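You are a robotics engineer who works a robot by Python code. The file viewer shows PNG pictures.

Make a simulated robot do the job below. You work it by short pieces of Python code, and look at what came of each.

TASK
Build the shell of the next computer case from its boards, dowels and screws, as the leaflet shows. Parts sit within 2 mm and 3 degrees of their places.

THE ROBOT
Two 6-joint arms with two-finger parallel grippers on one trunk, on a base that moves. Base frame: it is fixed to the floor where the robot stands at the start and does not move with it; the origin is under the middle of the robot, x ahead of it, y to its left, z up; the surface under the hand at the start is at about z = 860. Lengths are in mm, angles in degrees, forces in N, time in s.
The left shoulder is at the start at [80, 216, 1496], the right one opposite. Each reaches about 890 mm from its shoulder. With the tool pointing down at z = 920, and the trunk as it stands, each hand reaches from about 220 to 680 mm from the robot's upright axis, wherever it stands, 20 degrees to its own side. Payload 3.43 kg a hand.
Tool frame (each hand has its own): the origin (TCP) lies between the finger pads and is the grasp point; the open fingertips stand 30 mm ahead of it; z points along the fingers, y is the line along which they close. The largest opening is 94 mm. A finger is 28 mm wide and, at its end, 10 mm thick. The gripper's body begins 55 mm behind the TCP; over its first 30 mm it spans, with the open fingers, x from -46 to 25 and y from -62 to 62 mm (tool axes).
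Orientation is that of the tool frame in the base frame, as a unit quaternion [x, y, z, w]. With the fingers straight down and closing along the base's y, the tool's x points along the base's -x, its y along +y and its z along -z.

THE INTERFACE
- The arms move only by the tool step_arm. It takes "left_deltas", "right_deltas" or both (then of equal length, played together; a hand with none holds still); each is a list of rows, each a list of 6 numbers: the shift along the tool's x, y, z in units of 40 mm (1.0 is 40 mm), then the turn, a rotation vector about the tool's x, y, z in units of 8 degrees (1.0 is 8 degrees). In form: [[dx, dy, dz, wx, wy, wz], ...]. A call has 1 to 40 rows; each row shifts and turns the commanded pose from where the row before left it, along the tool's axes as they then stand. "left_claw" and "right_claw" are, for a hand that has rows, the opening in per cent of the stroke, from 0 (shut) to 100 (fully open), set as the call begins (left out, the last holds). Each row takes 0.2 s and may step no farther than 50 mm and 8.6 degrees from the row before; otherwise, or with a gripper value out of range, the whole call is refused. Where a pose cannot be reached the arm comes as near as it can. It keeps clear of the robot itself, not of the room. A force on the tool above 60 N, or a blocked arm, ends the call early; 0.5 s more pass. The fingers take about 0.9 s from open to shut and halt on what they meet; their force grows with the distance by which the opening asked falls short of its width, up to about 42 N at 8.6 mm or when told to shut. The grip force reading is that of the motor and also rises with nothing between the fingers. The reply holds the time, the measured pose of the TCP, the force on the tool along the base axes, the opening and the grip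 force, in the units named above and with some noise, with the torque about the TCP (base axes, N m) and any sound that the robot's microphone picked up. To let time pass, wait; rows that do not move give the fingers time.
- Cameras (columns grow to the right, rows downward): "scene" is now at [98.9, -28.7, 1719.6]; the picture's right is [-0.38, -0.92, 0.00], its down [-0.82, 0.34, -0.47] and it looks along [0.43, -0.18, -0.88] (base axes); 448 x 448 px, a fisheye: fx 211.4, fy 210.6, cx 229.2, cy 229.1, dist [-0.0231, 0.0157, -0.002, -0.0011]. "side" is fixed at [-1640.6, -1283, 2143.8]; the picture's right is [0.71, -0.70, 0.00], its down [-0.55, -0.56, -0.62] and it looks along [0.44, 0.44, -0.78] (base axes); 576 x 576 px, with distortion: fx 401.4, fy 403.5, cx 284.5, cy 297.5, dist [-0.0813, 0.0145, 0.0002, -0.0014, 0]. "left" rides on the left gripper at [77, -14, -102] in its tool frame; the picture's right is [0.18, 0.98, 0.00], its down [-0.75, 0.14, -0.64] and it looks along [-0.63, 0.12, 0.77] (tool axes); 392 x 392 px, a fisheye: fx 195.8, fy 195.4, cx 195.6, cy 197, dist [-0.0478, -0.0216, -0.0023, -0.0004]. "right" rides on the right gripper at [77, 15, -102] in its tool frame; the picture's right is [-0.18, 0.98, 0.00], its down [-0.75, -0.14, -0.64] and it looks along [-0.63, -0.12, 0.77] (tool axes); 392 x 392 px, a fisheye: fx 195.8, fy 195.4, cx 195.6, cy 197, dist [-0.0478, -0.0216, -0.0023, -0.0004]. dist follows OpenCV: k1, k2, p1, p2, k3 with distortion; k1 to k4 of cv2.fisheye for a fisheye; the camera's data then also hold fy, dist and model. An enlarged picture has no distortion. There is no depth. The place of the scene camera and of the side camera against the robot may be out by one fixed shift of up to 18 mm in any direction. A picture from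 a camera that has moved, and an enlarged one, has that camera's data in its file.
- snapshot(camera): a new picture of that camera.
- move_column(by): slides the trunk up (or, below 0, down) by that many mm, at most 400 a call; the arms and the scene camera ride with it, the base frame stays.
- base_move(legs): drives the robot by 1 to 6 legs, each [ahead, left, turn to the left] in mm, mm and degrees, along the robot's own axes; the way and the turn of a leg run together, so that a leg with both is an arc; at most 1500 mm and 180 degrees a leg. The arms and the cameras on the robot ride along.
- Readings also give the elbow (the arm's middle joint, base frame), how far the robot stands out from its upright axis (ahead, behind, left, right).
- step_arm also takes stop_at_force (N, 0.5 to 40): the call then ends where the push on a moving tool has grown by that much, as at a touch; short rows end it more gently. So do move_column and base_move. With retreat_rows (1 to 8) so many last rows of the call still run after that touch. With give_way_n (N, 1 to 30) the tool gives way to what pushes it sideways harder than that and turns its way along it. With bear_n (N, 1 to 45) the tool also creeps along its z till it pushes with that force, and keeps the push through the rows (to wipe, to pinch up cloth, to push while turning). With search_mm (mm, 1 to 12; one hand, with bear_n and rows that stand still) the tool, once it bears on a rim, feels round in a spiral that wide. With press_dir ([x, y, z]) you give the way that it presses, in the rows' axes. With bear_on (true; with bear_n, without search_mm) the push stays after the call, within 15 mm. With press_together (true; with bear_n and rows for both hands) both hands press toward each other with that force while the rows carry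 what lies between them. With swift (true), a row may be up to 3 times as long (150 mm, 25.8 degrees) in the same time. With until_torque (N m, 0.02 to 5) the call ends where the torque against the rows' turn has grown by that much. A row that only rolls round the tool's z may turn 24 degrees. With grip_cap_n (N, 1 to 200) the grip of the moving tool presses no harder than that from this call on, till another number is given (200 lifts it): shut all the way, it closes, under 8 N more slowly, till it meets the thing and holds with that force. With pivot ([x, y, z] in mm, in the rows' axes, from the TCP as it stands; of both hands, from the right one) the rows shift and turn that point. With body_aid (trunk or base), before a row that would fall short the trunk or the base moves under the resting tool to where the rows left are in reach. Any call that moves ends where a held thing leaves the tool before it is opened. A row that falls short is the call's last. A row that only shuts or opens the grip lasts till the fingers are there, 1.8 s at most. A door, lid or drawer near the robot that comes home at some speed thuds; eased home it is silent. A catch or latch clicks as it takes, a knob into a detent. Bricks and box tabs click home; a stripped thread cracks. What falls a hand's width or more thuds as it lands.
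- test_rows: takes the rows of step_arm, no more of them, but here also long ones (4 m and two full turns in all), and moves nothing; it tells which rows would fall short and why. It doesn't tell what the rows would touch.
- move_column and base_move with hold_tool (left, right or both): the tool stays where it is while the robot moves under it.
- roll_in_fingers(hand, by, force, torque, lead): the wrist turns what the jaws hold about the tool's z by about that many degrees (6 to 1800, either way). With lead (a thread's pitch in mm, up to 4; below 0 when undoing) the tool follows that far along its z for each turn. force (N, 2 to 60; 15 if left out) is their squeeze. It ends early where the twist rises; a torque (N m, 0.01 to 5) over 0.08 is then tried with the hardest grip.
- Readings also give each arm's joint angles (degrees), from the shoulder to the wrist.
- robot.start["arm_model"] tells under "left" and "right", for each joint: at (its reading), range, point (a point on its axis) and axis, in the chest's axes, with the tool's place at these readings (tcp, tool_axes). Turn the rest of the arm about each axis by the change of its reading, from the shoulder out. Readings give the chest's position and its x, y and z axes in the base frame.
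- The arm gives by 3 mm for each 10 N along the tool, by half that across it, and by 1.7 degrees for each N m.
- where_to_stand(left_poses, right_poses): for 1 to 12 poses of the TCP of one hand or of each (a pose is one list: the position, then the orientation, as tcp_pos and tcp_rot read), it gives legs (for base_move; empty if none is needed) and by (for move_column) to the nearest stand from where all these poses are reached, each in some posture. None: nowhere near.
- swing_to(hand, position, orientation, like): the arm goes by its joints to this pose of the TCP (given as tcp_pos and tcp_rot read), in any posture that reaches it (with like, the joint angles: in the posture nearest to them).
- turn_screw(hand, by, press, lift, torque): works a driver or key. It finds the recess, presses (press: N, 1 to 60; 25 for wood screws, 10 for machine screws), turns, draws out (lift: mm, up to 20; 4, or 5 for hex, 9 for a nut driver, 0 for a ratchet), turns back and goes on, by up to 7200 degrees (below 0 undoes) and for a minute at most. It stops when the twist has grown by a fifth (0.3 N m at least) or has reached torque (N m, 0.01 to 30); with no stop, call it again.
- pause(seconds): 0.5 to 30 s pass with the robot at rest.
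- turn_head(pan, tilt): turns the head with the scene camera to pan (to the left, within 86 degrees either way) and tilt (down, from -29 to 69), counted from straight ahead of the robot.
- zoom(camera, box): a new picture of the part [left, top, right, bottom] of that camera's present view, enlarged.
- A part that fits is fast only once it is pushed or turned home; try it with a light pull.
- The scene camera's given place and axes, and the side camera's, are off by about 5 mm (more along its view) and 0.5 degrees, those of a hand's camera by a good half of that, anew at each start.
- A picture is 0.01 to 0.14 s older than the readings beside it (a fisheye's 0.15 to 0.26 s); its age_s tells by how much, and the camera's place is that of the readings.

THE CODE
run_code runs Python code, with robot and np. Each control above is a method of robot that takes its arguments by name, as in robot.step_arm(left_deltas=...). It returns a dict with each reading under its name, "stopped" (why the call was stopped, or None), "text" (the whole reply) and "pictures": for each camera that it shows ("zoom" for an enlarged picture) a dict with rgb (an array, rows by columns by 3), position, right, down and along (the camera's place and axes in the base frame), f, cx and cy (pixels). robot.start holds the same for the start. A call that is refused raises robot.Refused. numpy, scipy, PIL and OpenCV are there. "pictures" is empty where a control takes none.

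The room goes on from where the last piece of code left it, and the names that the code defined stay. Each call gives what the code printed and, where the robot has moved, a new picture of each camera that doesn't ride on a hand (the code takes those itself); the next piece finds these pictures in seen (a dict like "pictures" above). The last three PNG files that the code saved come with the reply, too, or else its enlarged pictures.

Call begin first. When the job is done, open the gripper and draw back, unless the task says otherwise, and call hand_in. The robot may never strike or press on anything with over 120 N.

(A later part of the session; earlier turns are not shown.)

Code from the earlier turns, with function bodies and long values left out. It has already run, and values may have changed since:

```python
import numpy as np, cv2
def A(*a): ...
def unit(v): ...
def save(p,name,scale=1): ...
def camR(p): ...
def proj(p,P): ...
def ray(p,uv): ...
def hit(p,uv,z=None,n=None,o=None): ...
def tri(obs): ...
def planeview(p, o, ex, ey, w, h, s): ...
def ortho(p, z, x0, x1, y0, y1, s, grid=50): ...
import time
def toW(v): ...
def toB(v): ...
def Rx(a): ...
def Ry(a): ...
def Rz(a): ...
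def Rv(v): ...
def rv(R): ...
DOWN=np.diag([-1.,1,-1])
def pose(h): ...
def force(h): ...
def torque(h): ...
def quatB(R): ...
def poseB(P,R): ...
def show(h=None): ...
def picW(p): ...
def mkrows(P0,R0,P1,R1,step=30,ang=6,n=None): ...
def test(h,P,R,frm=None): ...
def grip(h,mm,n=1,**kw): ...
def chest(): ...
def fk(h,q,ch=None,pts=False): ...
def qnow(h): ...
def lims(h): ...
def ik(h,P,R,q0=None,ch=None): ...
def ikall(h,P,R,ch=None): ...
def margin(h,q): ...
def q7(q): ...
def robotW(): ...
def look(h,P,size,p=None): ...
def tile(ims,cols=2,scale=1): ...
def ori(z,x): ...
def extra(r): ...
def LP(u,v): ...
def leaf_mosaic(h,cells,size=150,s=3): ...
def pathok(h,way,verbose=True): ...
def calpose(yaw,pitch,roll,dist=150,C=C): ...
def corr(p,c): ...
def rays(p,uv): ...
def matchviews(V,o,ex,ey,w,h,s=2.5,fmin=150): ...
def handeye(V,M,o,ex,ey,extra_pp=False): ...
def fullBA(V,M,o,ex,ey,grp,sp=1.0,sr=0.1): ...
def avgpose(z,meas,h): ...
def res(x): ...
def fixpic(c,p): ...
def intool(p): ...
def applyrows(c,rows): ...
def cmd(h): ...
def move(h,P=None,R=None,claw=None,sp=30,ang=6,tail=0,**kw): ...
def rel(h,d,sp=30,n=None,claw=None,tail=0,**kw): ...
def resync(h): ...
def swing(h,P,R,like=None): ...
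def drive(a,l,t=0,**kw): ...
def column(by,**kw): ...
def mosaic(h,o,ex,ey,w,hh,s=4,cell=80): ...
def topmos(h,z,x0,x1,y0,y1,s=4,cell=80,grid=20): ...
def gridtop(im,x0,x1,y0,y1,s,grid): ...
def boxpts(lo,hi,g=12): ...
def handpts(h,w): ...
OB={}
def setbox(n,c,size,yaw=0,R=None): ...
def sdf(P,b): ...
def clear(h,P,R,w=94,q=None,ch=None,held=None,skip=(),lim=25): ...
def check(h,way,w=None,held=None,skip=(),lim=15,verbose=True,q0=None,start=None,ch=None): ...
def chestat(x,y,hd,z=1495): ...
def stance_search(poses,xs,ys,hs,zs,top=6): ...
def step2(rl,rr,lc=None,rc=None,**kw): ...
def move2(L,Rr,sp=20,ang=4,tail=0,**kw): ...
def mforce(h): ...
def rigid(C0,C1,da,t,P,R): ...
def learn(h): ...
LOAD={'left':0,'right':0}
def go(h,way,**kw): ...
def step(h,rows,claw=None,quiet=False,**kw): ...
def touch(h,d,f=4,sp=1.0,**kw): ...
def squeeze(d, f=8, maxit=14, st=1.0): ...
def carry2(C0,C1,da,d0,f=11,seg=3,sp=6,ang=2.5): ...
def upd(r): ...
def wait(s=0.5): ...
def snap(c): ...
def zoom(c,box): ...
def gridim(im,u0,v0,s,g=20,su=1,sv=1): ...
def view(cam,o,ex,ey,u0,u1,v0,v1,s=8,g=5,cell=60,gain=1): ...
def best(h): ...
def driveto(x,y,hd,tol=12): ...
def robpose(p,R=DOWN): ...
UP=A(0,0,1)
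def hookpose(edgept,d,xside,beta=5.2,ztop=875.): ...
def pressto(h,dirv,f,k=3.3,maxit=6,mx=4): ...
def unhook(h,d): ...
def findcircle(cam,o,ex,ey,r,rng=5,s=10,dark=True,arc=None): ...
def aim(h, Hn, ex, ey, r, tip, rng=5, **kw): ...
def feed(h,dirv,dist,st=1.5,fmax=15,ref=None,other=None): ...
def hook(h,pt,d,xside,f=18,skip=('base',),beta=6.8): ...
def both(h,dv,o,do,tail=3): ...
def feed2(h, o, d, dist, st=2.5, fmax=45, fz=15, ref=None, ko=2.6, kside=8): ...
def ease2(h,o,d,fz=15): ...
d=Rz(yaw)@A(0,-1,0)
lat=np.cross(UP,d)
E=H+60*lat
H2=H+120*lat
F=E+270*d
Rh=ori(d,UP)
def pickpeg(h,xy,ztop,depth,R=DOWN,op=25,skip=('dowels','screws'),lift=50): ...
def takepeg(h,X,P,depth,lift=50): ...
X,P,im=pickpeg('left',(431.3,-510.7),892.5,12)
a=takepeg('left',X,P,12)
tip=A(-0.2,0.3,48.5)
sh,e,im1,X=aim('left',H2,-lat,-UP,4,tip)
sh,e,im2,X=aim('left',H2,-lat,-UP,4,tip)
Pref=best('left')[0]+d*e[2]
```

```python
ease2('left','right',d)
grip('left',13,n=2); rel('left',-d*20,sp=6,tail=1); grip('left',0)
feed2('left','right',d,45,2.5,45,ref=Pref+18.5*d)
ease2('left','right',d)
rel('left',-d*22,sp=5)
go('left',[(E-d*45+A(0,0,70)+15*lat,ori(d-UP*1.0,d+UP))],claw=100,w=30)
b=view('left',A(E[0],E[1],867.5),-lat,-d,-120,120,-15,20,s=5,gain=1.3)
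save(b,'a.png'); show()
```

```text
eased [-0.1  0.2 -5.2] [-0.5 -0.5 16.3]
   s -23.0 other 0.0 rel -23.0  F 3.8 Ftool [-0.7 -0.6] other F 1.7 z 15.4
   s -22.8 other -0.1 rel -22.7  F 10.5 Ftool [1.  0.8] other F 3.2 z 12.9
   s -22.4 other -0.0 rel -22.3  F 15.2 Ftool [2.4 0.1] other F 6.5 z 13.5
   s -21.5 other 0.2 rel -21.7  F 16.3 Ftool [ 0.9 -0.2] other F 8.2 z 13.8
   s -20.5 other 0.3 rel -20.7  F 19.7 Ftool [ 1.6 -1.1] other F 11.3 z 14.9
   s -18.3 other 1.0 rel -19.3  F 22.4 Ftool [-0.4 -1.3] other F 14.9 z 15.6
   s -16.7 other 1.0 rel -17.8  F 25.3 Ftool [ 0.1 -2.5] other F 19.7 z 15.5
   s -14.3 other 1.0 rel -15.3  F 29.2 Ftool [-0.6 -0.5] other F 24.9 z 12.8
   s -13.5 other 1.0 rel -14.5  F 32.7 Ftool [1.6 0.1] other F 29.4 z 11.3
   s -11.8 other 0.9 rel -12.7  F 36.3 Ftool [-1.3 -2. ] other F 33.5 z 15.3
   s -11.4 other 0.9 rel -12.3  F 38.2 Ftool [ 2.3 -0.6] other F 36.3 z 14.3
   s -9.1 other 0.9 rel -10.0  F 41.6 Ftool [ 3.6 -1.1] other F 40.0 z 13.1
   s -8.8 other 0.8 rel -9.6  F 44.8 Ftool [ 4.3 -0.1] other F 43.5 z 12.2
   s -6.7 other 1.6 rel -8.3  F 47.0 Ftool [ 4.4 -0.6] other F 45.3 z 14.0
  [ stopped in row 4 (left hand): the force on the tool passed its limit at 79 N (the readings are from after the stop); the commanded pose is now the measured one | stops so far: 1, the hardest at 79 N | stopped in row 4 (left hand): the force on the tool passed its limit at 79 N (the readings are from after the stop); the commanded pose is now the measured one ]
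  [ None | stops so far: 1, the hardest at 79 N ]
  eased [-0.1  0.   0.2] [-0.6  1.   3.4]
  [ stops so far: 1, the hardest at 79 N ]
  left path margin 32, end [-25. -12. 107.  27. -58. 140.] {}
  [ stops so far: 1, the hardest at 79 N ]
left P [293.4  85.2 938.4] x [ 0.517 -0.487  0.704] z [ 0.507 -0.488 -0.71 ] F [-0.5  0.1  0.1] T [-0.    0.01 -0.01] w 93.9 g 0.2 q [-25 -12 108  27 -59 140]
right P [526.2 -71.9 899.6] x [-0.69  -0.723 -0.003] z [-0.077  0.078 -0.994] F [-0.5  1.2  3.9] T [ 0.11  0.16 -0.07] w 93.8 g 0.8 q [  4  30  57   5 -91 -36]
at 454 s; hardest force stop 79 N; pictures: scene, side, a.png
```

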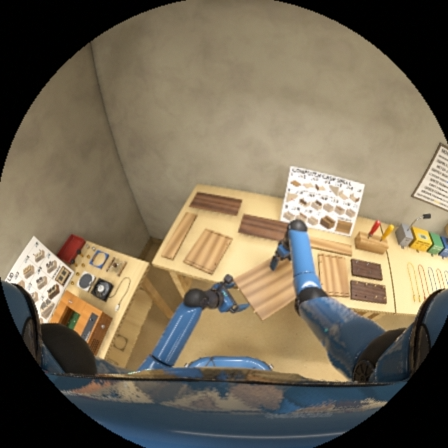

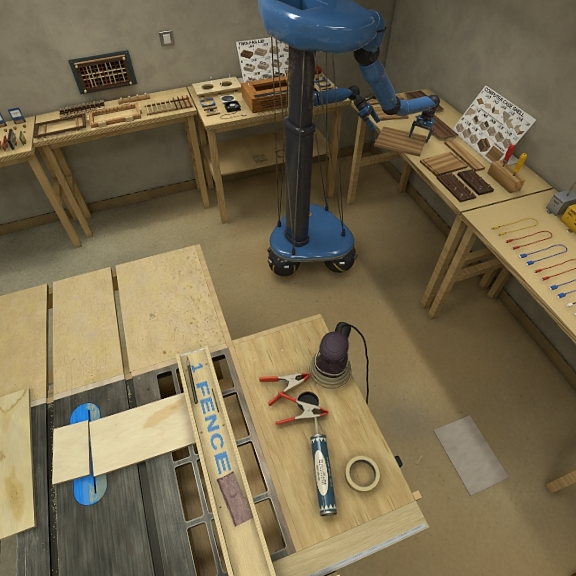

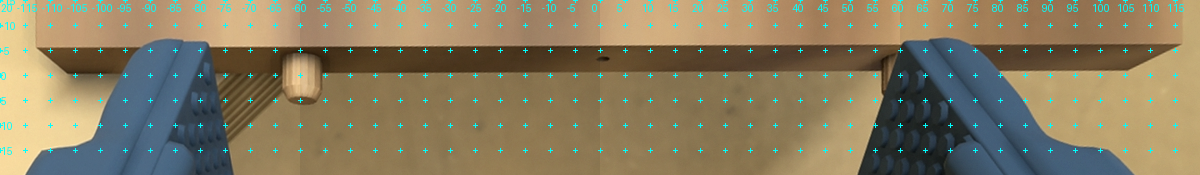

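```python
lib22 = r'''
def extra(r):
    keys=('t:','left_','right_','trunk travel','robot x','stands out','chest ','head pan','left joints allow','right joints allow','stops so far')
    return ' | '.join(l for l in r['text'].split('\n') if l.strip() and not l.startswith(keys))
def pinch(C,yaw,hl=135,hr=135,z=894,f=11,RL=None,RR=None,skip=('base',)):
    d=Rz(yaw)@A(0,-1,0); C=A(C[0],C[1],z); R=Rz(yaw)@DOWN
    PL,PR=C-d*(hl+9+7),C+d*(hr+9+7)
    for h,P in (('left',PL),('right',PR)):
        go(h,[(P+A(0,0,50),R)],claw=0); go(h,[(P,R)],sp=8,stop_at_force=6)
    move2((PL+d*5,R),(PR-d*5,R),sp=2,tail=3); squeeze(d,f)
def unpinch(yaw,up=50):
    d=Rz(yaw)@A(0,-1,0)
    move2((cmd('left')[0]-d*11,cmd('left')[1]),(cmd('right')[0]+d*11,cmd('right')[1]),sp=2,tail=1)
    move2((cmd('left')[0]+A(0,0,up),cmd('left')[1]),(cmd('right')[0]+A(0,0,up),cmd('right')[1]),sp=15,tail=1); learn('left'); learn('right')
'''
open('lib22.py','w').write(lib22); exec(lib22)
E=E+3.1*d-0.7*lat; yaw=46.7; d=Rz(yaw)@A(0,-1,0); lat=np.cross(UP,d); C=E+135*d; setbox('base',C,[220,270,15],yaw); print(C)
unhook('right',d)
go('left',[robpose([420,100,945])]); go('right',[robpose([450,-250,945])])
column(45); driveto(-30,0,0)
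pinch(C,yaw)
carry2(C,A(504.7,-54.4,867.5),-yaw,d); unpinch(0); setbox('base',[504.7,-54.4,867.5],[220,270,15],0); show()
```

```text
[416.15 -52.43 867.5 ]
  left path margin 8, end [ -19.    1.  106.    0. -107.   19.] {}
  right path margin 8, end [   5.    3.  104.   -0. -107.   -5.] {}
  chest [-108.63    4.42 1497.6 ] None 
  base [-31.    1.8   0. ]
  left path margin 8, end [ -33.   -8.  108.    0. -100.   79.] {}
  left path margin 18, end [-33.  -8.  98.   0. -91.  79.] {'tips-base': 6.0}
  right path margin 10, end [ -7.  20.  73.   0. -93. -40.] {}
  right path margin 25, end [ -7.  22.  62.  -0. -83. -40.] {'tips-base': 5.9, 'tips-table': 4.0}
  squeeze 7 [-5.1  5.9  3. ] [ 5.3 -6.  -0.8] gap 288.0
  squeeze 0 [-7.5  8.1  3.4] [ 5.5 -9.  -1.8] gap 287.2
  squeeze 0 [-3.8  8.  -0.1] [ 2.3 -8.7 -0.5] gap 286.7
  squeeze 0 [-1.   8.3 -0.5] [ 0.5 -7.8  1. ] gap 287.0
left P [505.3  97.7 944.2] x [-1.    -0.     0.002] z [-0.002  0.002 -1.   ] F [-0.1  0.5 -0.1] T [0.04 0.05 0.03] w 0.0 g 33.0 q [-15  19  75   0 -94  15]
right P [ 504.1 -206.2  945. ] x [-1.    -0.003 -0.004] z [ 0.004 -0.001 -1.   ] F [-0.1  0.   1. ] T [ 0.02 -0.02 -0.01] w 0.1 g 31.7 q [ -1  16  80   0 -95   1]
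at 493 s; pictures: scene, side
```

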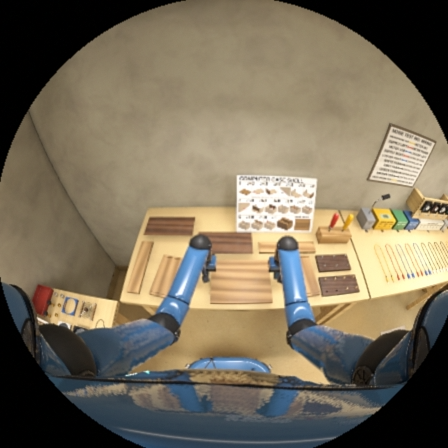

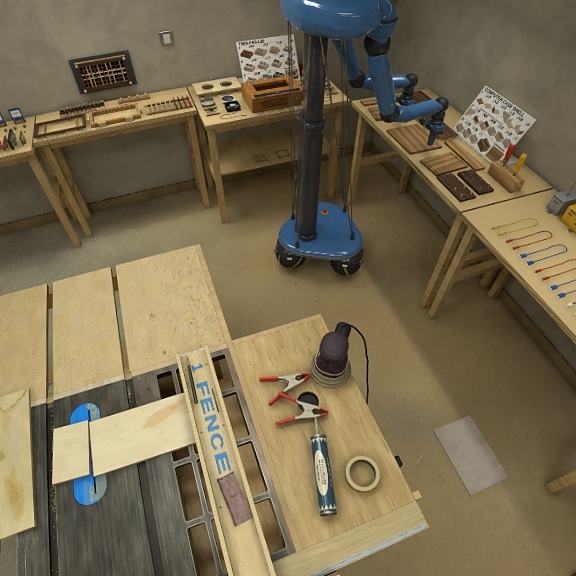

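```python
go('right',[([450,-230,970],DOWN)])
go('left',[([560,271,950],DOWN),([657,271,950],DOWN)],claw=100)
go('left',[([657,271,895],DOWN)],sp=8,stop_at_force=6)
go('left',[([534,271,895],DOWN)],sp=5,skip=('sideL',),stop_at_force=10); show('left')
rel('left',[6,0,0],sp=3); setbox('sideL',[410,271,867.5],[220,150,15],0)
go('left',[([540,271,960],DOWN),([450,271,1010],DOWN)])
im=topmos('left',875,280,540,170,370,s=3.5,cell=65); save(im,'a.png')
```

```text
right path margin 13, end [   2.    7.   95.    0. -102.   -2.] {}
  path fails near [657. 271. 950.] [  5.  55.  12.  -0. -64.  -5.] 11.5
Traceback (most recent call last):
  File "code60", line 3, in <module>
    go('left',[([560,271,950],DOWN),([657,271,950],DOWN)],claw=100)
    ~~^^^^^^^^^^^^^^^^^^^^^^^^^^^^^^^^^^^^^^^^^^^^^^^^^^^^^^^^^^^^^
RuntimeError: path not clear
at 494 s; pictures: scene, side
```

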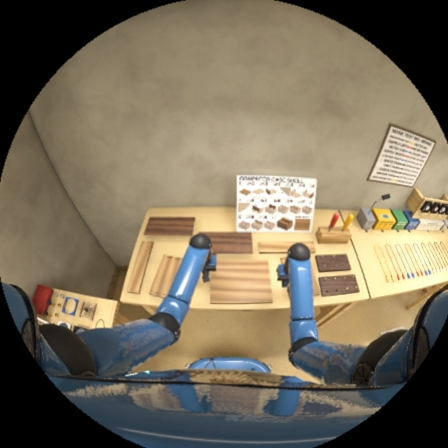

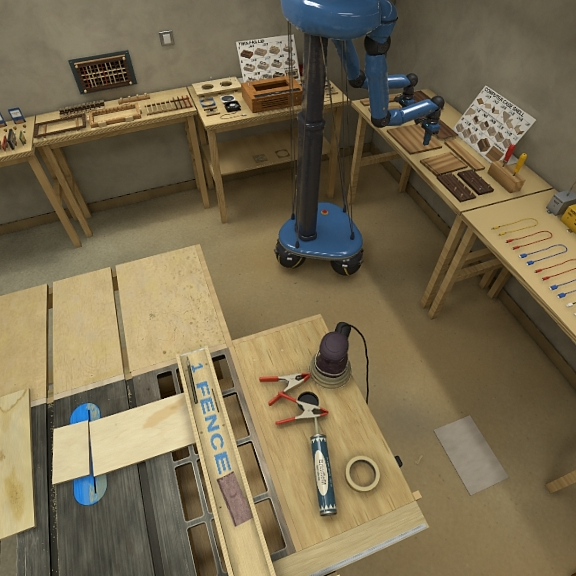

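```python
driveto(30,0,0)
go('left',[([600,271,950],DOWN),([657,271,950],DOWN)],claw=100)
go('left',[([657,271,895],DOWN)],sp=8,stop_at_force=6)
go('left',[([534,271,895],DOWN)],sp=5,skip=('sideL',),stop_at_force=10); show('left')
rel('left',[6,0,0],sp=3); setbox('sideL',[410,271,867.5],[220,150,15],0)
go('left',[([540,271,960],DOWN),([440,271,990],DOWN)])
im=topmos('left',875,280,540,170,370,s=3.5,cell=65); save(im,'a.png')
```

```text
base [28.8  1.  -0.1]
  left path margin 21, end [  6.  34.  51.   0. -85.  -6.] {}
  left path margin 26, end [  6.  41.  28.  -0. -69.  -6.] {'tips-sideL': 7.8, 'tips-table': 5.0}
  left path margin 27, end [  7.  12.  76.  -0. -88.  -8.] {'tips-table': 4.5}
left P [534.3 270.3 895.2] x [-1.     0.003 -0.002] z [ 0.002 -0.002 -1.   ] F [ 2.  -0.1  1.3] T [-0.1  -0.02  0.04] w 93.9 g 0.2 q [  8  12  76   0 -87  -8]
  left path margin 7, end [   9.   -3.  110.    0. -108.  -10.] {'tips-sideL': 13.2}
at 509 s; pictures: scene, side, a.png
```

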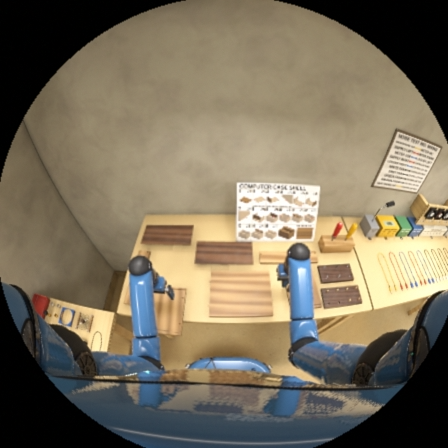

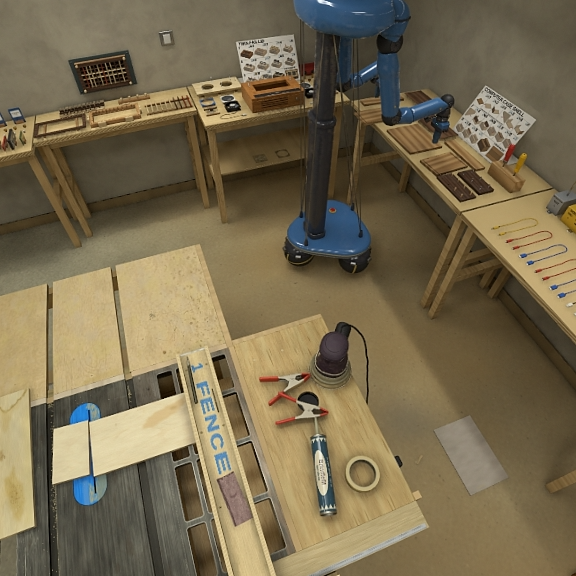

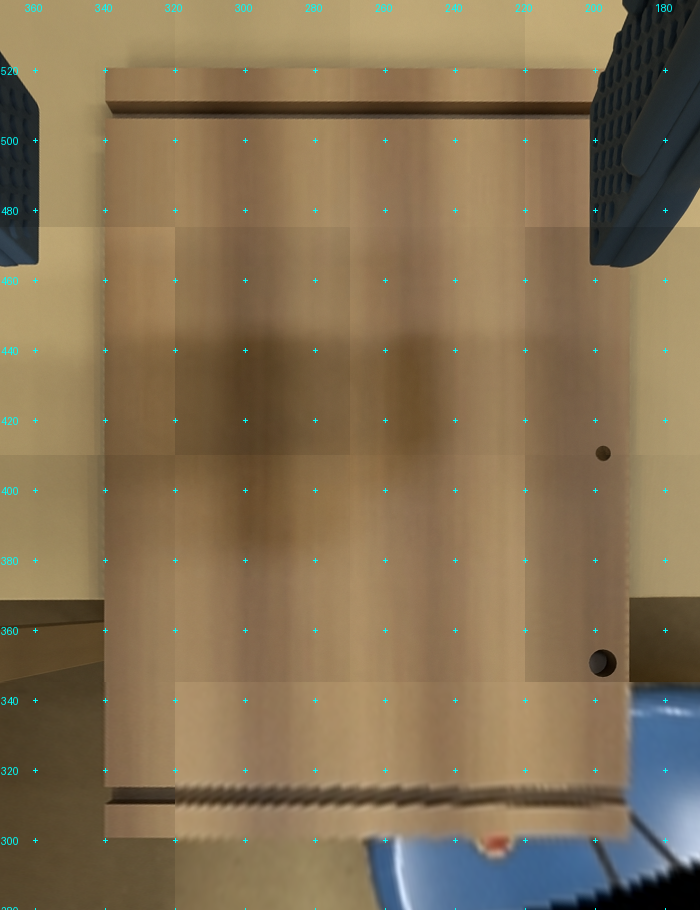

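```python
setbox('sideL',[410.7,265.2,867.5],[220,150,15],0)
go('left',[([560,110,1010],DOWN)])
im=topmos('left',875,380,630,50,110,s=4,cell=65); im2=topmos('left',867.5,380,630,50,110,s=4,cell=65); save(tile([im,im2],2),'a.png')
Rc=ori([1,0,0],[0,1,0]); Ru=Rx(90)@Rc
poses=[('left',A(255,265.2,867.5),Rc,[0,0,60,0,40,-90]),('left',A(335,265.2,867.5),Rc,None),('left',A(335,240,1000),Rc,None),('left',A(380,160,1000),Ru,None),('left',A(430,100,935),Ru,None),('left',A(340,100,935),Ru,None)]
res_=stance_search(poses,[-300,-250,-200,-150],[-100,-30,40],[0],[1300,1350,1400,1450],8); print(res_)
m,x,y,hd,z=res_[0]
for h,P,R,q0 in poses: print(h,[q.round(0) for q in ikall(h,P,R,chestat(x,y,hd,z))])
```

```text
left path margin 7, end [ -13.   18.   88.    0. -106.   13.] {}
[(44, -300, 40, 0, 1350), (39, -250, 40, 0, 1350), (38, -150, 40, 0, 1450), (37, -150, -30, 0, 1400), (33, -200, -30, 0, 1400), (32, -200, 40, 0, 1350), (31, -200, 40, 0, 1450), (31, -250, 40, 0, 1300)]
left [array([  2., -10.,  85.,  -8.,  15., -83.])]
left [array([  2.,   3.,  71.,  -6.,  16., -85.])]
left [array([ -3.,  -1., 100., -16.,  -9., -74.]), array([ -3.,  -1., 100., 164.,   9., 106.])]
left [array([ -14.,    8.,   89.,  -62.,  -15., -118.]), array([-14.,   8.,  89., 118.,  15.,  61.])]
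left [array([ -19.,   21.,   59., -116.,  -22.,  -62.]), array([-19.,  21.,  59.,  64.,  22., 118.])]
left [array([-24.,   6.,  80., -99., -24., -80.]), array([-24.,   6.,  80.,  81.,  24., 100.])]
at 512 s; pictures: scene, side, a.png
```

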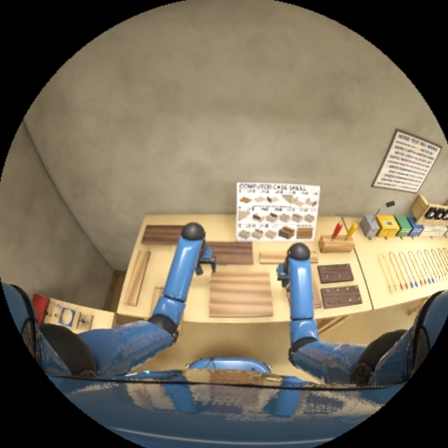

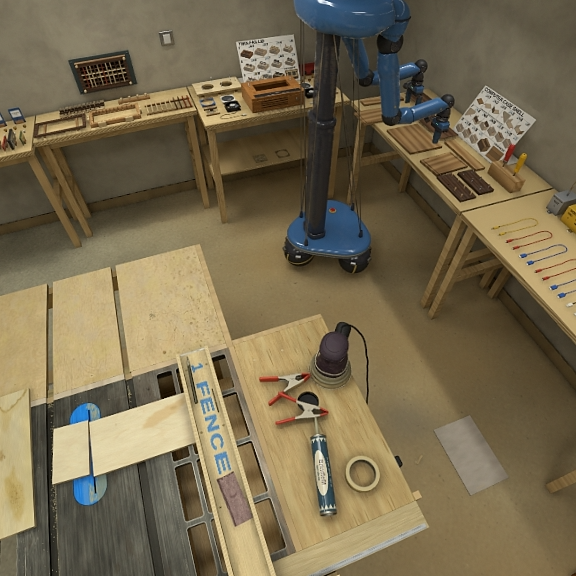

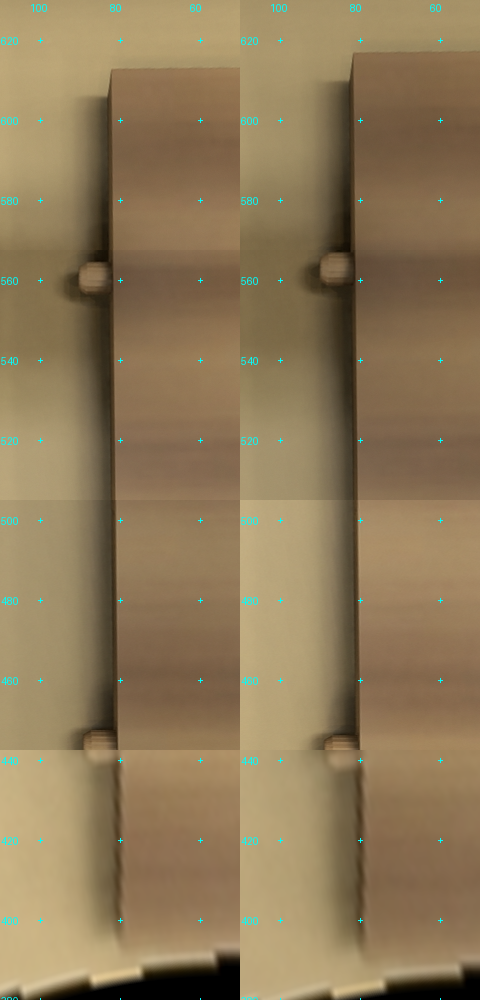

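```python
lib23 = r'''
def pathmargin(h,way,ch,q0):
    q,e=ik(h,*way[0],q0,ch)
    if e>1: return -1,None
    m=999; P0,R0=way[0]; qs=[q]
    for P1,R1 in way:
        P1=np.array(P1,float); wv=rv(R0.T@R1); n=max(1,int(np.ceil(max(np.linalg.norm(P1-P0)/60,np.linalg.norm(wv)/25))))
        for i in range(1,n+1):
            q,e=ik(h,P0+(P1-P0)*i/n,R0@Rv(wv*i/n),q,ch)
            if e>1: return -1,None
            m=min(m,margin(h,q),q[2]-18,abs(q[4])-5)
            if m<0: return -1,None
        P0,R0=P1,R1; qs.append(q)
    return m,qs
def stances(ways,xs,ys,hs,zs,top=6):
    out=[]
    for x in xs:
      for y in ys:
        for hd in hs:
          for z in zs:
            ch=chestat(x,y,hd,z); m=999; Q=[]
            for h,way,q0s in ways:
                b=max((pathmargin(h,[(np.array(P,float),R) for P,R in way],ch,q0) for q0 in q0s),key=lambda t:t[0]); m=min(m,b[0]); Q.append(b[1])
                if m<0: break
            if m>0: out.append((round(m),x,y,hd,z,Q))
    out.sort(key=lambda t:-t[0])
    for o in out[:top]: print(o[:5],[(q[0].round(0),q[-1].round(0)) for q in o[5]])
    return out
'''
open('lib23.py','w').write(lib23); exec(lib23)
setbox('base',[504,-53.8,867.5],[220,270,15],0.5)
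way=[([255,265.2,867.5],Rc),([335,265.2,867.5],Rc),([335,255,900],Rc),([360,200,975],Ru),([428,105,945],Ru),([428,92,935],Ru),([340,92,935],Ru)]
t=time.time(); out=stances([('left',way,[[0,0,60,0,40,-90],[0,0,60,90,-40,-170],[0,0,60,-90,-40,0],[0,0,60,150,-40,100]])],[-200,-140,-80,-20],[-150,-50,50,130],[-20,0],[1400,1495]); print(time.time()-t)
```

```text
(35, -80, 130, 0, 1400) [(array([ -58.,  -31.,   88., -109.,  -63.,   37.]), array([-62.,  -8.,  87., -96., -63., -77.]))]
(27, -140, 130, 0, 1400) [(array([ -36.,  -25.,   86., -124.,  -45.,   44.]), array([-52.,  -3.,  81., -99., -53., -75.]))]
(23, -80, 130, 0, 1495) [(array([ -58.,  -18.,   56., -116.,  -71.,   56.]), array([ -62.,   -0.,   59., -106.,  -66.,  -55.]))]
(21, -200, 130, 0, 1400) [(array([ -25.,  -18.,   81., -134.,  -36.,   50.]), array([ -45.,    3.,   74., -102.,  -46.,  -72.]))]
(17, -140, 130, -20, 1400) [(array([ -24.,  -35.,   90., -121.,  -54.,   46.]), array([-39., -14.,  92., -97., -60., -76.]))]
(14, -20, -150, 0, 1400) [(array([ 93., -17.,  80., -91.,  93., -27.]), array([  19.,  -39.,  105.,  -42.,   30., -142.]))]
60.830655097961426
at 512 s; pictures: none, as the robot has not moved
```

```python
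p=snap('scene'); z=zoom('scene',[10,270,130,390]); save(ortho(z,860,-200,600,350,1100,1.0,100),'a.png')
t=time.time(); out=stances([('right',way,[[-50,0,60,90,-60,-170],[-50,0,60,-90,60,0],[-50,0,60,-90,-60,0],[-50,0,60,100,-40,100]])],[-260,-180,-100],[-50,30,110],[0,20],[1350,1420,1495]); print(time.time()-t)
```

```text
(29, -180, 30, 20, 1350) [(array([-59.,  16.,  54.,  86.,  79.,  20.]), array([-35., -10.,  97.,  88.,  55.,  93.]))]
(28, -100, 110, 0, 1350) [(array([-79.,   8.,  65.,  87.,  80.,  17.]), array([-52., -16., 102.,  87.,  52.,  94.]))]
(27, -180, 110, 0, 1350) [(array([-68.,  12.,  60.,  83.,  69.,  20.]), array([-40.,  -7.,  95.,  87.,  40.,  94.]))]
(27, -180, 110, 20, 1350) [(array([-56.,   1.,  73.,  86.,  77.,  16.]), array([-23., -19., 105.,  85.,  44.,  96.]))]
(25, -100, 30, 20, 1350) [(array([-70.,  14.,  57.,  90.,  90.,  19.]), array([-50., -16., 102.,  89.,  70.,  94.]))]
(25, -100, 110, 20, 1350) [(array([-70.,  -0.,  75.,  90.,  90.,  15.]), array([-41., -27., 110.,  86.,  61.,  98.]))]
48.61607623100281
at 512 s; pictures: a.png
```

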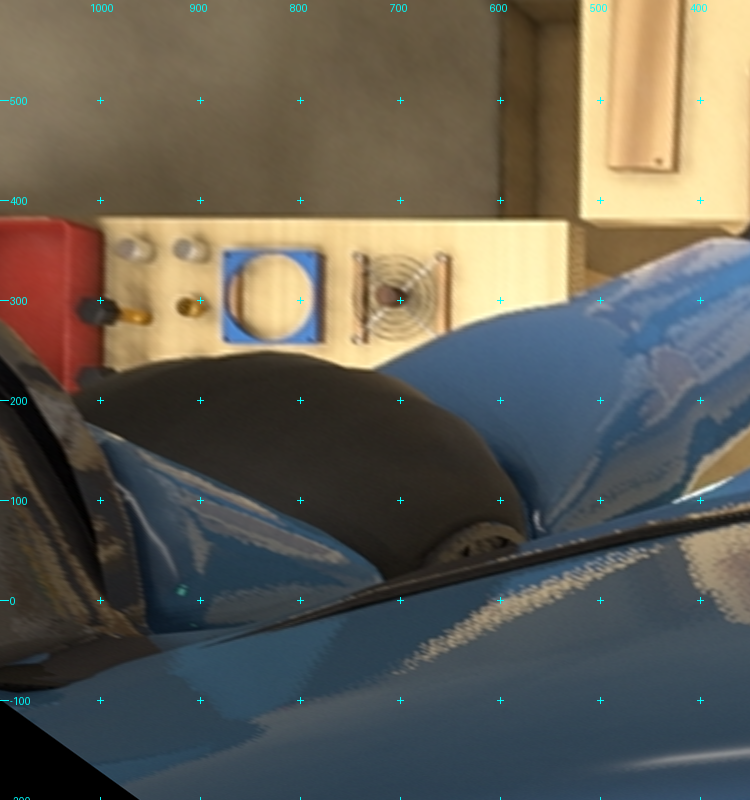

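```python
lib24 = r'''
def checkswing(h,q1,w=94,held=None,skip=(),lim=40):
    q0=qnow(h); cl={}; zmin=9e9
    for t in np.linspace(0,1,25):
        q=q0+(np.array(q1)-q0)*t; P,R=fk(h,q); zmin=min(zmin,P[2])
        for k,v in clear(h,P,R,w,q,None,held,skip,lim).items(): cl[k]=min(v,cl.get(k,99))
    print('  swing',q0.round(0),'->',np.round(q1),'zmin %.0f'%zmin,cl); return not cl or min(cl.values())>15
def sw(h,P,R,q0,**kw):
    q,e=ik(h,np.array(P,float),R,q0)
    if e>1: raise RuntimeError('no ik %s'%q.round(0))
    if not checkswing(h,q,**kw): raise RuntimeError('swing not clear')
    r=swing(h,P,R,q); show(h); return r
PARK=ori([1,0,-1],[-1,0,0])
'''
open('lib24.py','w').write(lib24); exec(lib24)
setbox('otherbench',[-250,850,780],[1260,650,160]); setbox('otherthings',[-250,900,950],[1260,580,300])
go('right',[robpose([520,-230,1110],PARK)]); go('left',[robpose([500,150,1110],PARK)])
driveto(-110,130,0); column(-95); show()
Ppre=A(245,265.2,867.5)
print(ikall('left',Ppre,Rc), ikall('left',Ppre+A(0,0,110),Rc))
q,e=ik('left',Ppre+A(0,0,110),Rc,[-45,-28,86,-115,-55,40]); print(q,e); checkswing('left',q)
```

```text
right path margin 16, end [  2.  -7. 125.   2. -74.  -2.] {}
  left path margin 12, end [-13.  -8. 127.  -9. -75.  12.] {}
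  base [-112.1  127.3    0.3]
  chest [-108.16  123.45 1400.7 ] None 
left P [ 387.9  274.2 1013.9] x [-0.704  0.005 -0.71 ] z [ 0.71  -0.004 -0.704] F [0.5 0.7 0.2] T [-0.02  0.01 -0.01] w 93.9 g 0.0 q [-13  -8 127 -10 -75  12]
right P [ 406.8 -104.9 1016.6] x [-0.706  0.004 -0.708] z [ 0.708 -0.006 -0.706] F [ 0.2 -0.  -0.3] T [-0.02  0.01  0.01] w 0.1 g 32.0 q [  2  -7 126   1 -74  -2]
[array([ -47.36,  -29.8 ,   87.61,   63.83,   54.95, -139.43]), array([ -47.17,  -29.81,   87.64, -116.32,  -54.81,   40.66])] [array([ -47.35,  -38.49,  113.74,   76.8 ,   48.99, -160.31]), array([ -47.16,  -38.5 ,  113.75, -103.31,  -48.82,   19.77])]
[ -47.16  -38.5   113.75 -103.31  -48.82   19.77] 2.8986867876961366e-13
  swing [-13.  -8. 127. -10. -75.  12.] -> [ -47.  -39.  114. -103.  -49.   20.] zmin 969 {'tips-sideL': 32.8, 'fingers-sideL': 38.5}
at 520 s; pictures: scene, side
```

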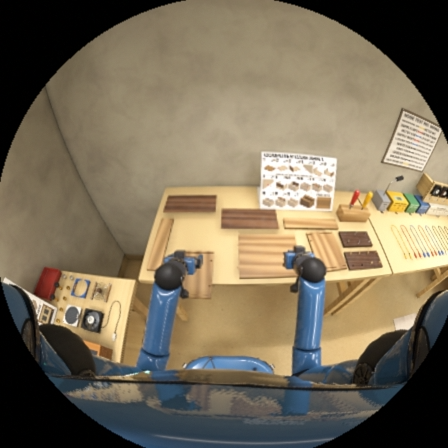

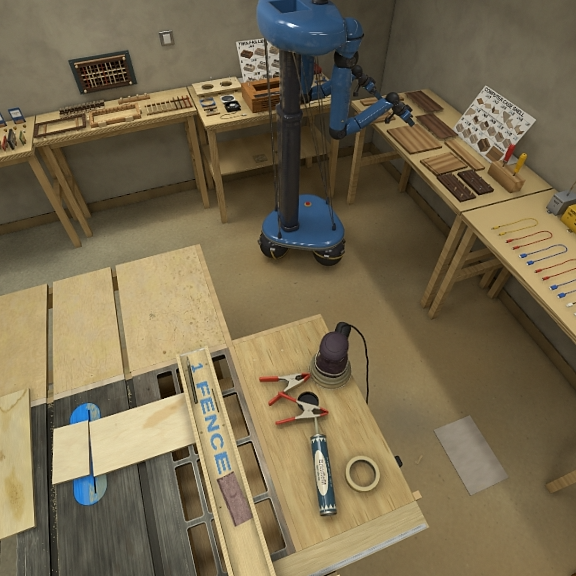

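```python
go('left',[(Ppre+A(0,0,110),Rc),(Ppre,Rc)],claw=55,w=94,tail=2); show('left')
a=view('left',A(300.8,265.2,867.5),A(0,-1,0),-UP,-90,90,-35,35,s=5,g=10)
save(a,'a.png'); save(snap('left'),'b.png',1.5)
```

```text
left path margin 18, end [ -47.  -30.   88. -116.  -55.   41.] {}
left P [246.6 263.4 865.6] x [-0.002  1.    -0.001] z [ 1.     0.002 -0.001] F [-1.4  0.9  1.1] T [0.01 0.02 0.02] w 52.1 g 0.1 q [ -47  -30   87 -116  -55   41]
at 525 s; pictures: scene, side, a.png, b.png
```

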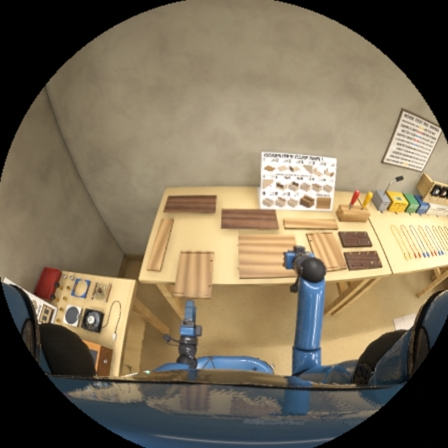

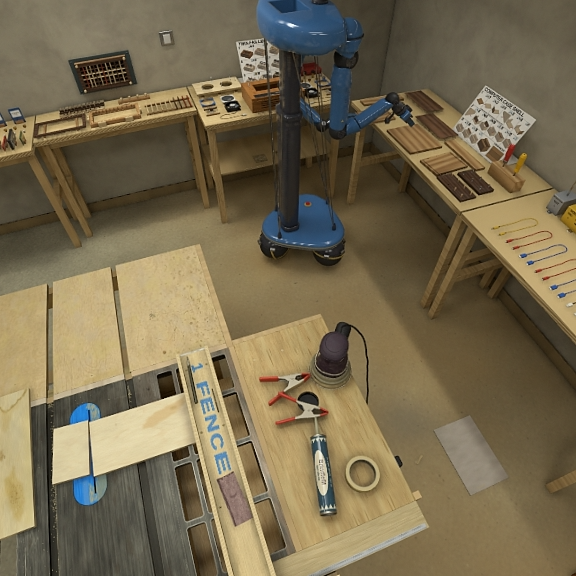

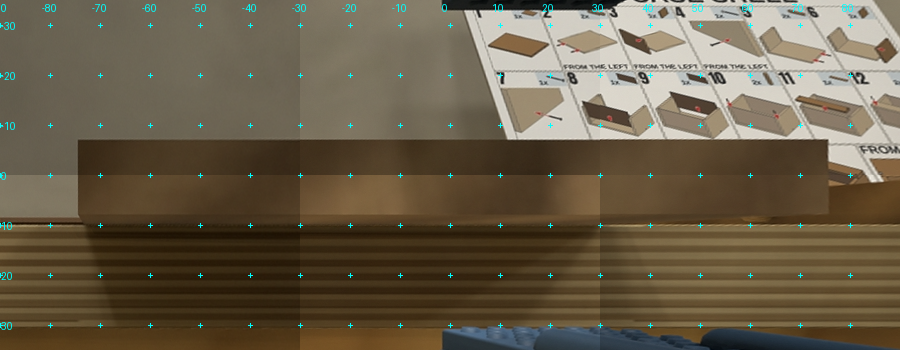

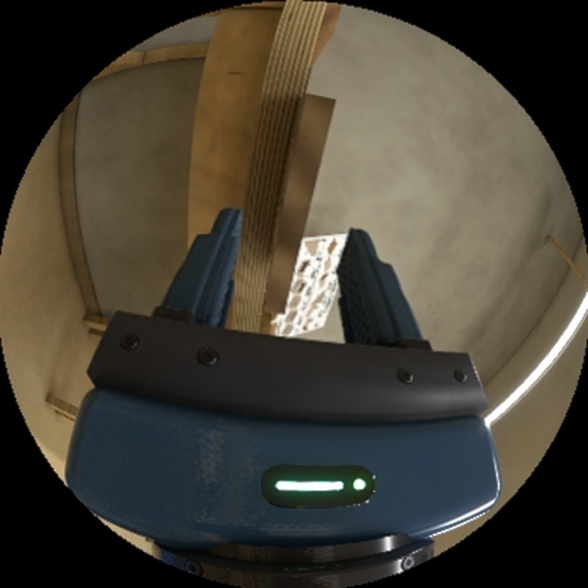

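```python
P,R=best('left'); print(P,cmd('left')[0])
go('left',[([334,265,867.6],Rc)],sp=8,stop_at_force=6,skip=('sideL',)); print(best('left')[0])
grip('left',0,n=2); wait(); show('left'); print(mforce('left'))
Pg,Rg=best('left')
rel('left',[0,0,25],sp=3,tail=1); wait(); show('left'); print(mforce('left'))
save(snap('left'),'b.png',1.5)
```

```text
[246.68 264.21 865.97] [245.81 264.3  866.55]
  left path margin 29, end [ -25.  -20.   82. -135.  -37.   51.] {'tips-table': 6.0}
[333.25 266.08 867.75]
left P [332.4 264.9 867.1] x [-0.003  1.    -0.002] z [ 1.     0.003 -0.002] F [-0.2 -1.1  0.2] T [ 0.    0.   -0.03] w 19.2 g 41.8 q [ -25  -20   83 -134  -37   51]
[-0.95 -0.22  0.38]
left P [333.5 265.9 892.8] x [-0.003  1.    -0.002] z [ 1.     0.003 -0.002] F [ 0.6  0.2 -3.9] T [-0.01  0.27 -0.01] w 19.2 g 42.9 q [ -25  -23   89 -130  -34   45]
[-0.07 -0.02 -3.53]
at 535 s; pictures: scene, side, b.png
```

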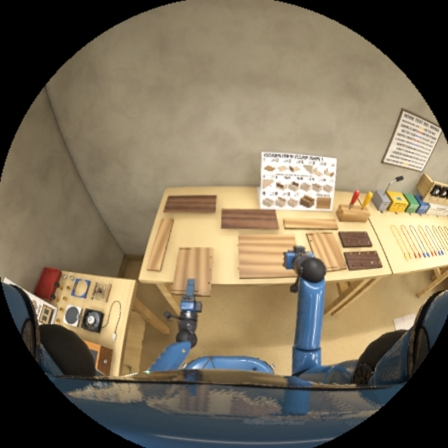

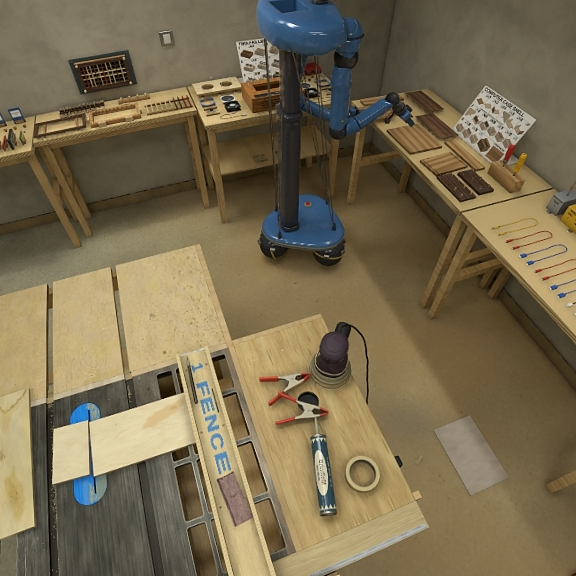

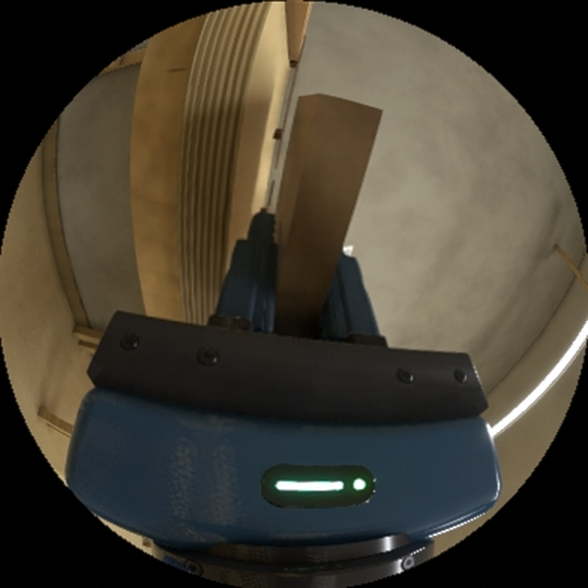

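```python
del OB['sideL']; LOAD['left']=4
sideT=Rg.T@(A(410.7,265.2,867.5)-Pg); print(sideT)
held=boxpts(sideT-A(75,7.5,110),sideT+A(75,7.5,110),15)
def rollpose(th,y): return A(400,y,860+20+75*np.sin(np.radians(th))+7.5*np.cos(np.radians(th))),Rx(th)@Rc
ims=[]
def endview(): 
    P,R=best('left'); return view('left',P+R@A(0,0,sideT[2]-110),R[:,1],-R[:,0],-20,20,-85,-45,s=8,g=5)
ims.append(endview())
go('left',[rollpose(0,255),rollpose(15,245),rollpose(30,235),rollpose(45,220)],held=held,sp=10,ang=3); ims.append(endview()); show('left')
go('left',[rollpose(60,200),rollpose(75,175),rollpose(90,150)],held=held,sp=10,ang=3); ims.append(endview()); show('left')
wait(2); ims.append(endview())
save(tile(ims,4),'a.png')
```

```text
[-0.7   0.18 77.94]
  left path margin 30, end [ -28.  -14.   92. -111.  -30.  -21.] {'tips-table': 7.9, 'fingers-table': 2.9}
left P [398.8 221.1 939.1] x [0.003 0.708 0.706] z [ 1.     0.    -0.004] F [ 0.  -0.3 -3.9] T [0.01 0.29 0.  ] w 19.2 g 41.8 q [ -28  -14   92 -110  -30  -22]
  left path margin 53, end [ -40.   -8.   90. -100.  -41.  -77.] {}
left P [400.5 151.5 957.3] x [0.005 0.003 1.   ] z [ 1.    -0.006 -0.005] F [ 0.1  0.2 -3.7] T [ 0.02  0.28 -0.02] w 19.2 g 41.9 q [-40  -9  91 -99 -40 -78]
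at 547 s; pictures: scene, side, a.png
```

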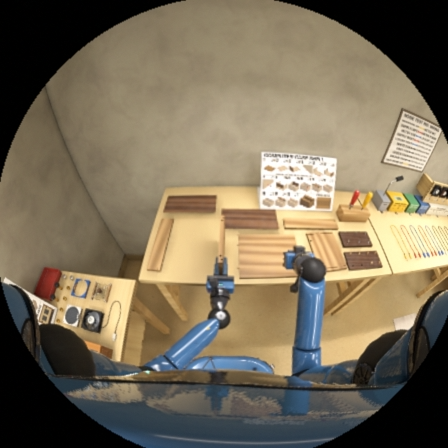

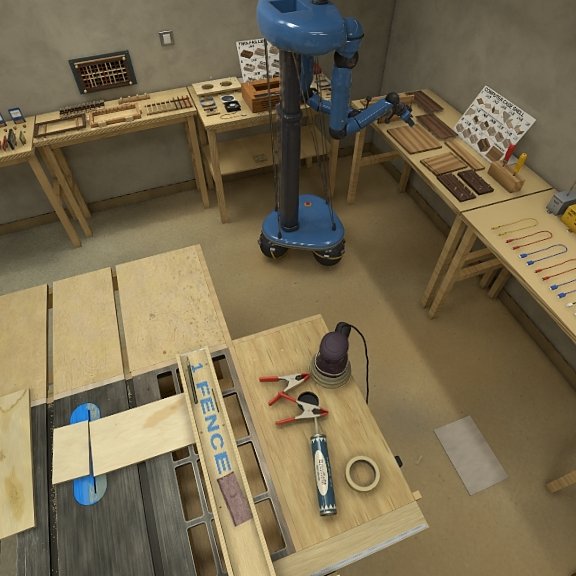

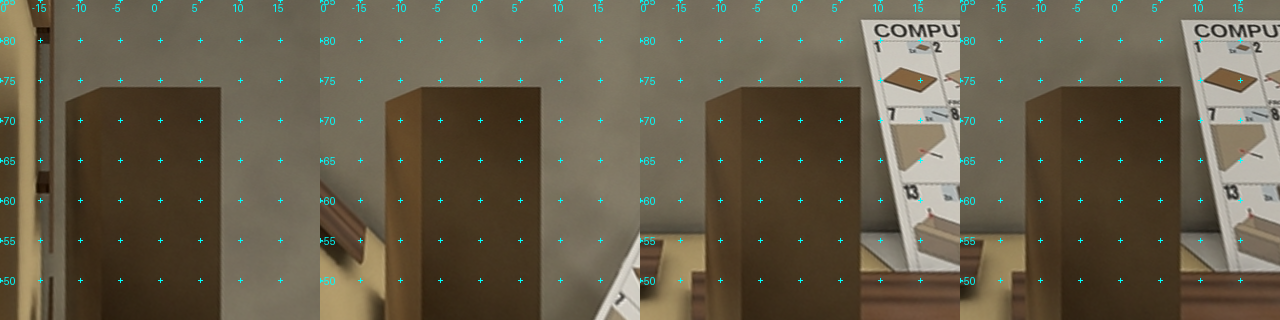

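```python
Rs=Rz(0.5)@Ru; Cs=A(502.6,99.9,935)
Ps=Cs-Rs@sideT
go('left',[(Ps+A(0,12,22),Rs),(Ps+A(0,0,14),Rs)],held=held,sp=8,ang=3)
setbox('sideL',Cs+A(0,0,7),[220,15,164],0.5)
Rr=ori([0.15,0.35,-1],[0,-1,0])
go('right',[([500,-60,990],ori([0.5,0.2,-1],[-1,-1,0])),([505,15,945],Rr)],claw=100,w=94); show()
o=A(502.8,81.2,867.5); ex=Rz(0.5)@A(1,0,0); ey=Rz(0.5)@A(0,1,0)
a=view('right',o+ey*11,ex,-UP,-120,120,-40,10,s=5,g=10,gain=1.2)
b=view('right',o+UP*7.5,ex,-ey,-120,120,-15,15,s=5,g=10,gain=1.2)
save(tile([a,b],1),'a.png'); save(snap('right'),'b.png',1.5)
```

```text
left path margin 60, end [ -44.    0.   80. -100.  -45.  -76.] {'held-table': 14.0, 'held-base': 11.2}
  right path margin 21, end [ -5.  26.  79.  18. -94. -84.] {}
left P [423.8  99.4 949.5] x [0.002 0.002 1.   ] z [ 1.     0.011 -0.002] F [-0.6  0.3 -3.5] T [0.01 0.28 0.02] w 19.2 g 42.3 q [-44   0  80 -99 -46 -77]
right P [503.4  15.2 944.3] x [ 0.055 -0.946 -0.321] z [ 0.14   0.325 -0.935] F [ 0.3 -1.5  0.4] T [-0.    0.03  0.  ] w 94.0 g 0.1 q [ -5  25  80  18 -95 -84]
at 553 s; pictures: scene, side, a.png, b.png
```

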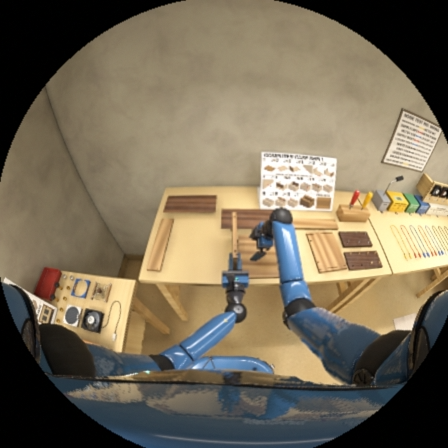

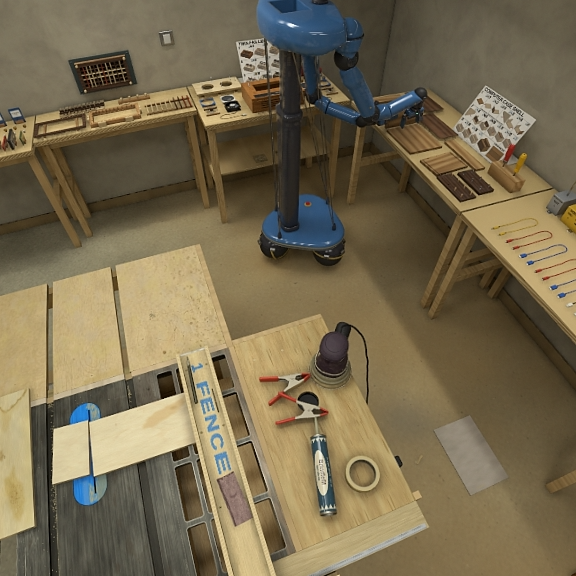

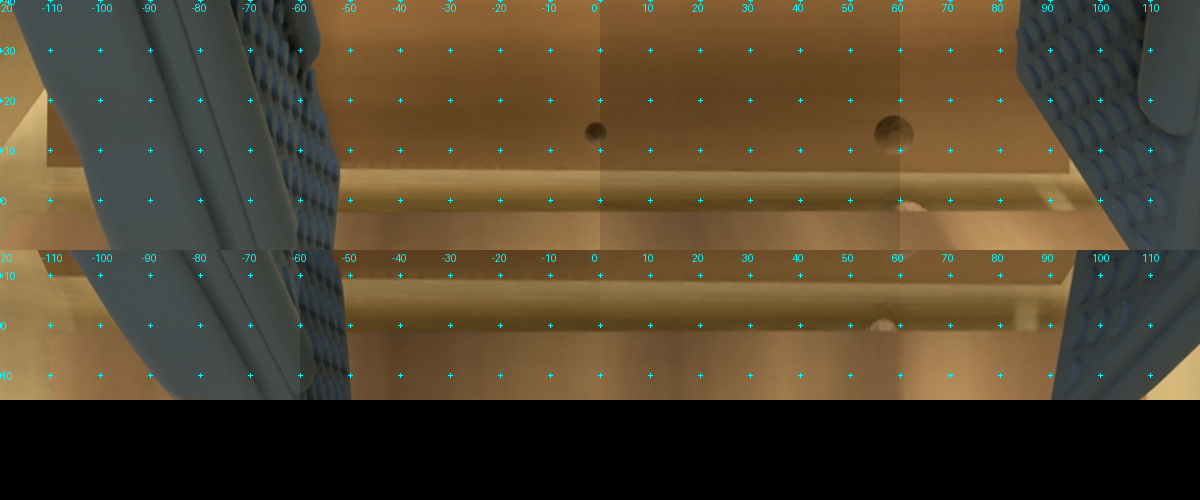

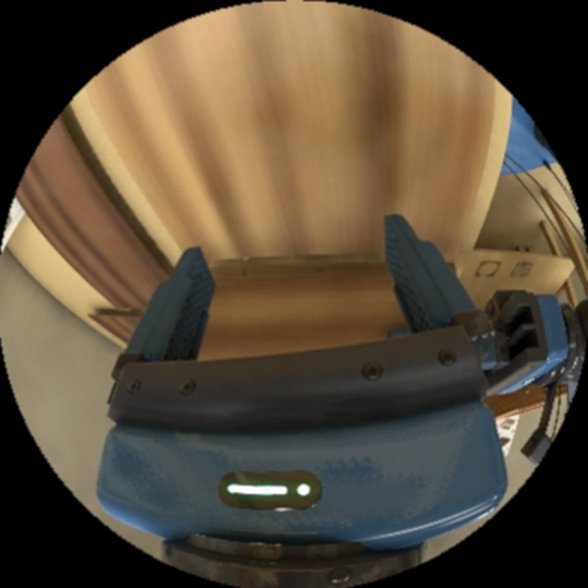

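```python
go('right',[([500,30,975],ori([0.2,0.3,-1],[0,-1,0]))],w=94)
a=view('right',o+ey*11,ex,-UP,-120,120,-30,10,s=5,g=10,gain=1.2)
b=view('right',o+UP*7.5,ex,-ey,-120,120,-15,15,s=5,g=10,gain=1.2)
c=view('right',o,ex,-ey,-120,120,-15,15,s=5,g=10,gain=1.2)
print(snap('right')['position']-o)
touch('left',[0,0,-18],2.5,sp=0.7); wait(); show('left'); print(mforce('left'))
e_=view('right',o+ey*11,ex,-UP,-120,120,-30,10,s=5,g=10,gain=1.2)
save(np.vstack([a,b,c,e_]),'a.png')
```

```text
right path margin 18, end [ -8.  25.  86.  15. -97. -80.] {}
[ -34.07 -152.88  176.85]
  touch left stopped in row 23  [423.5  99.5 936.7] [ 0.7 -0.7 -1.6] 
left P [424.8 101.6 936.7] x [-0.004  0.004  1.   ] z [1.    0.011 0.004] F [ 0.5 -1.6 -2.9] T [-0.03  0.03 -0.07] w 19.2 g 42.3 q [ -44    1   77 -102  -46  -72]
[-0.   -0.02 -2.03]
at 560 s; pictures: scene, side, a.png
```

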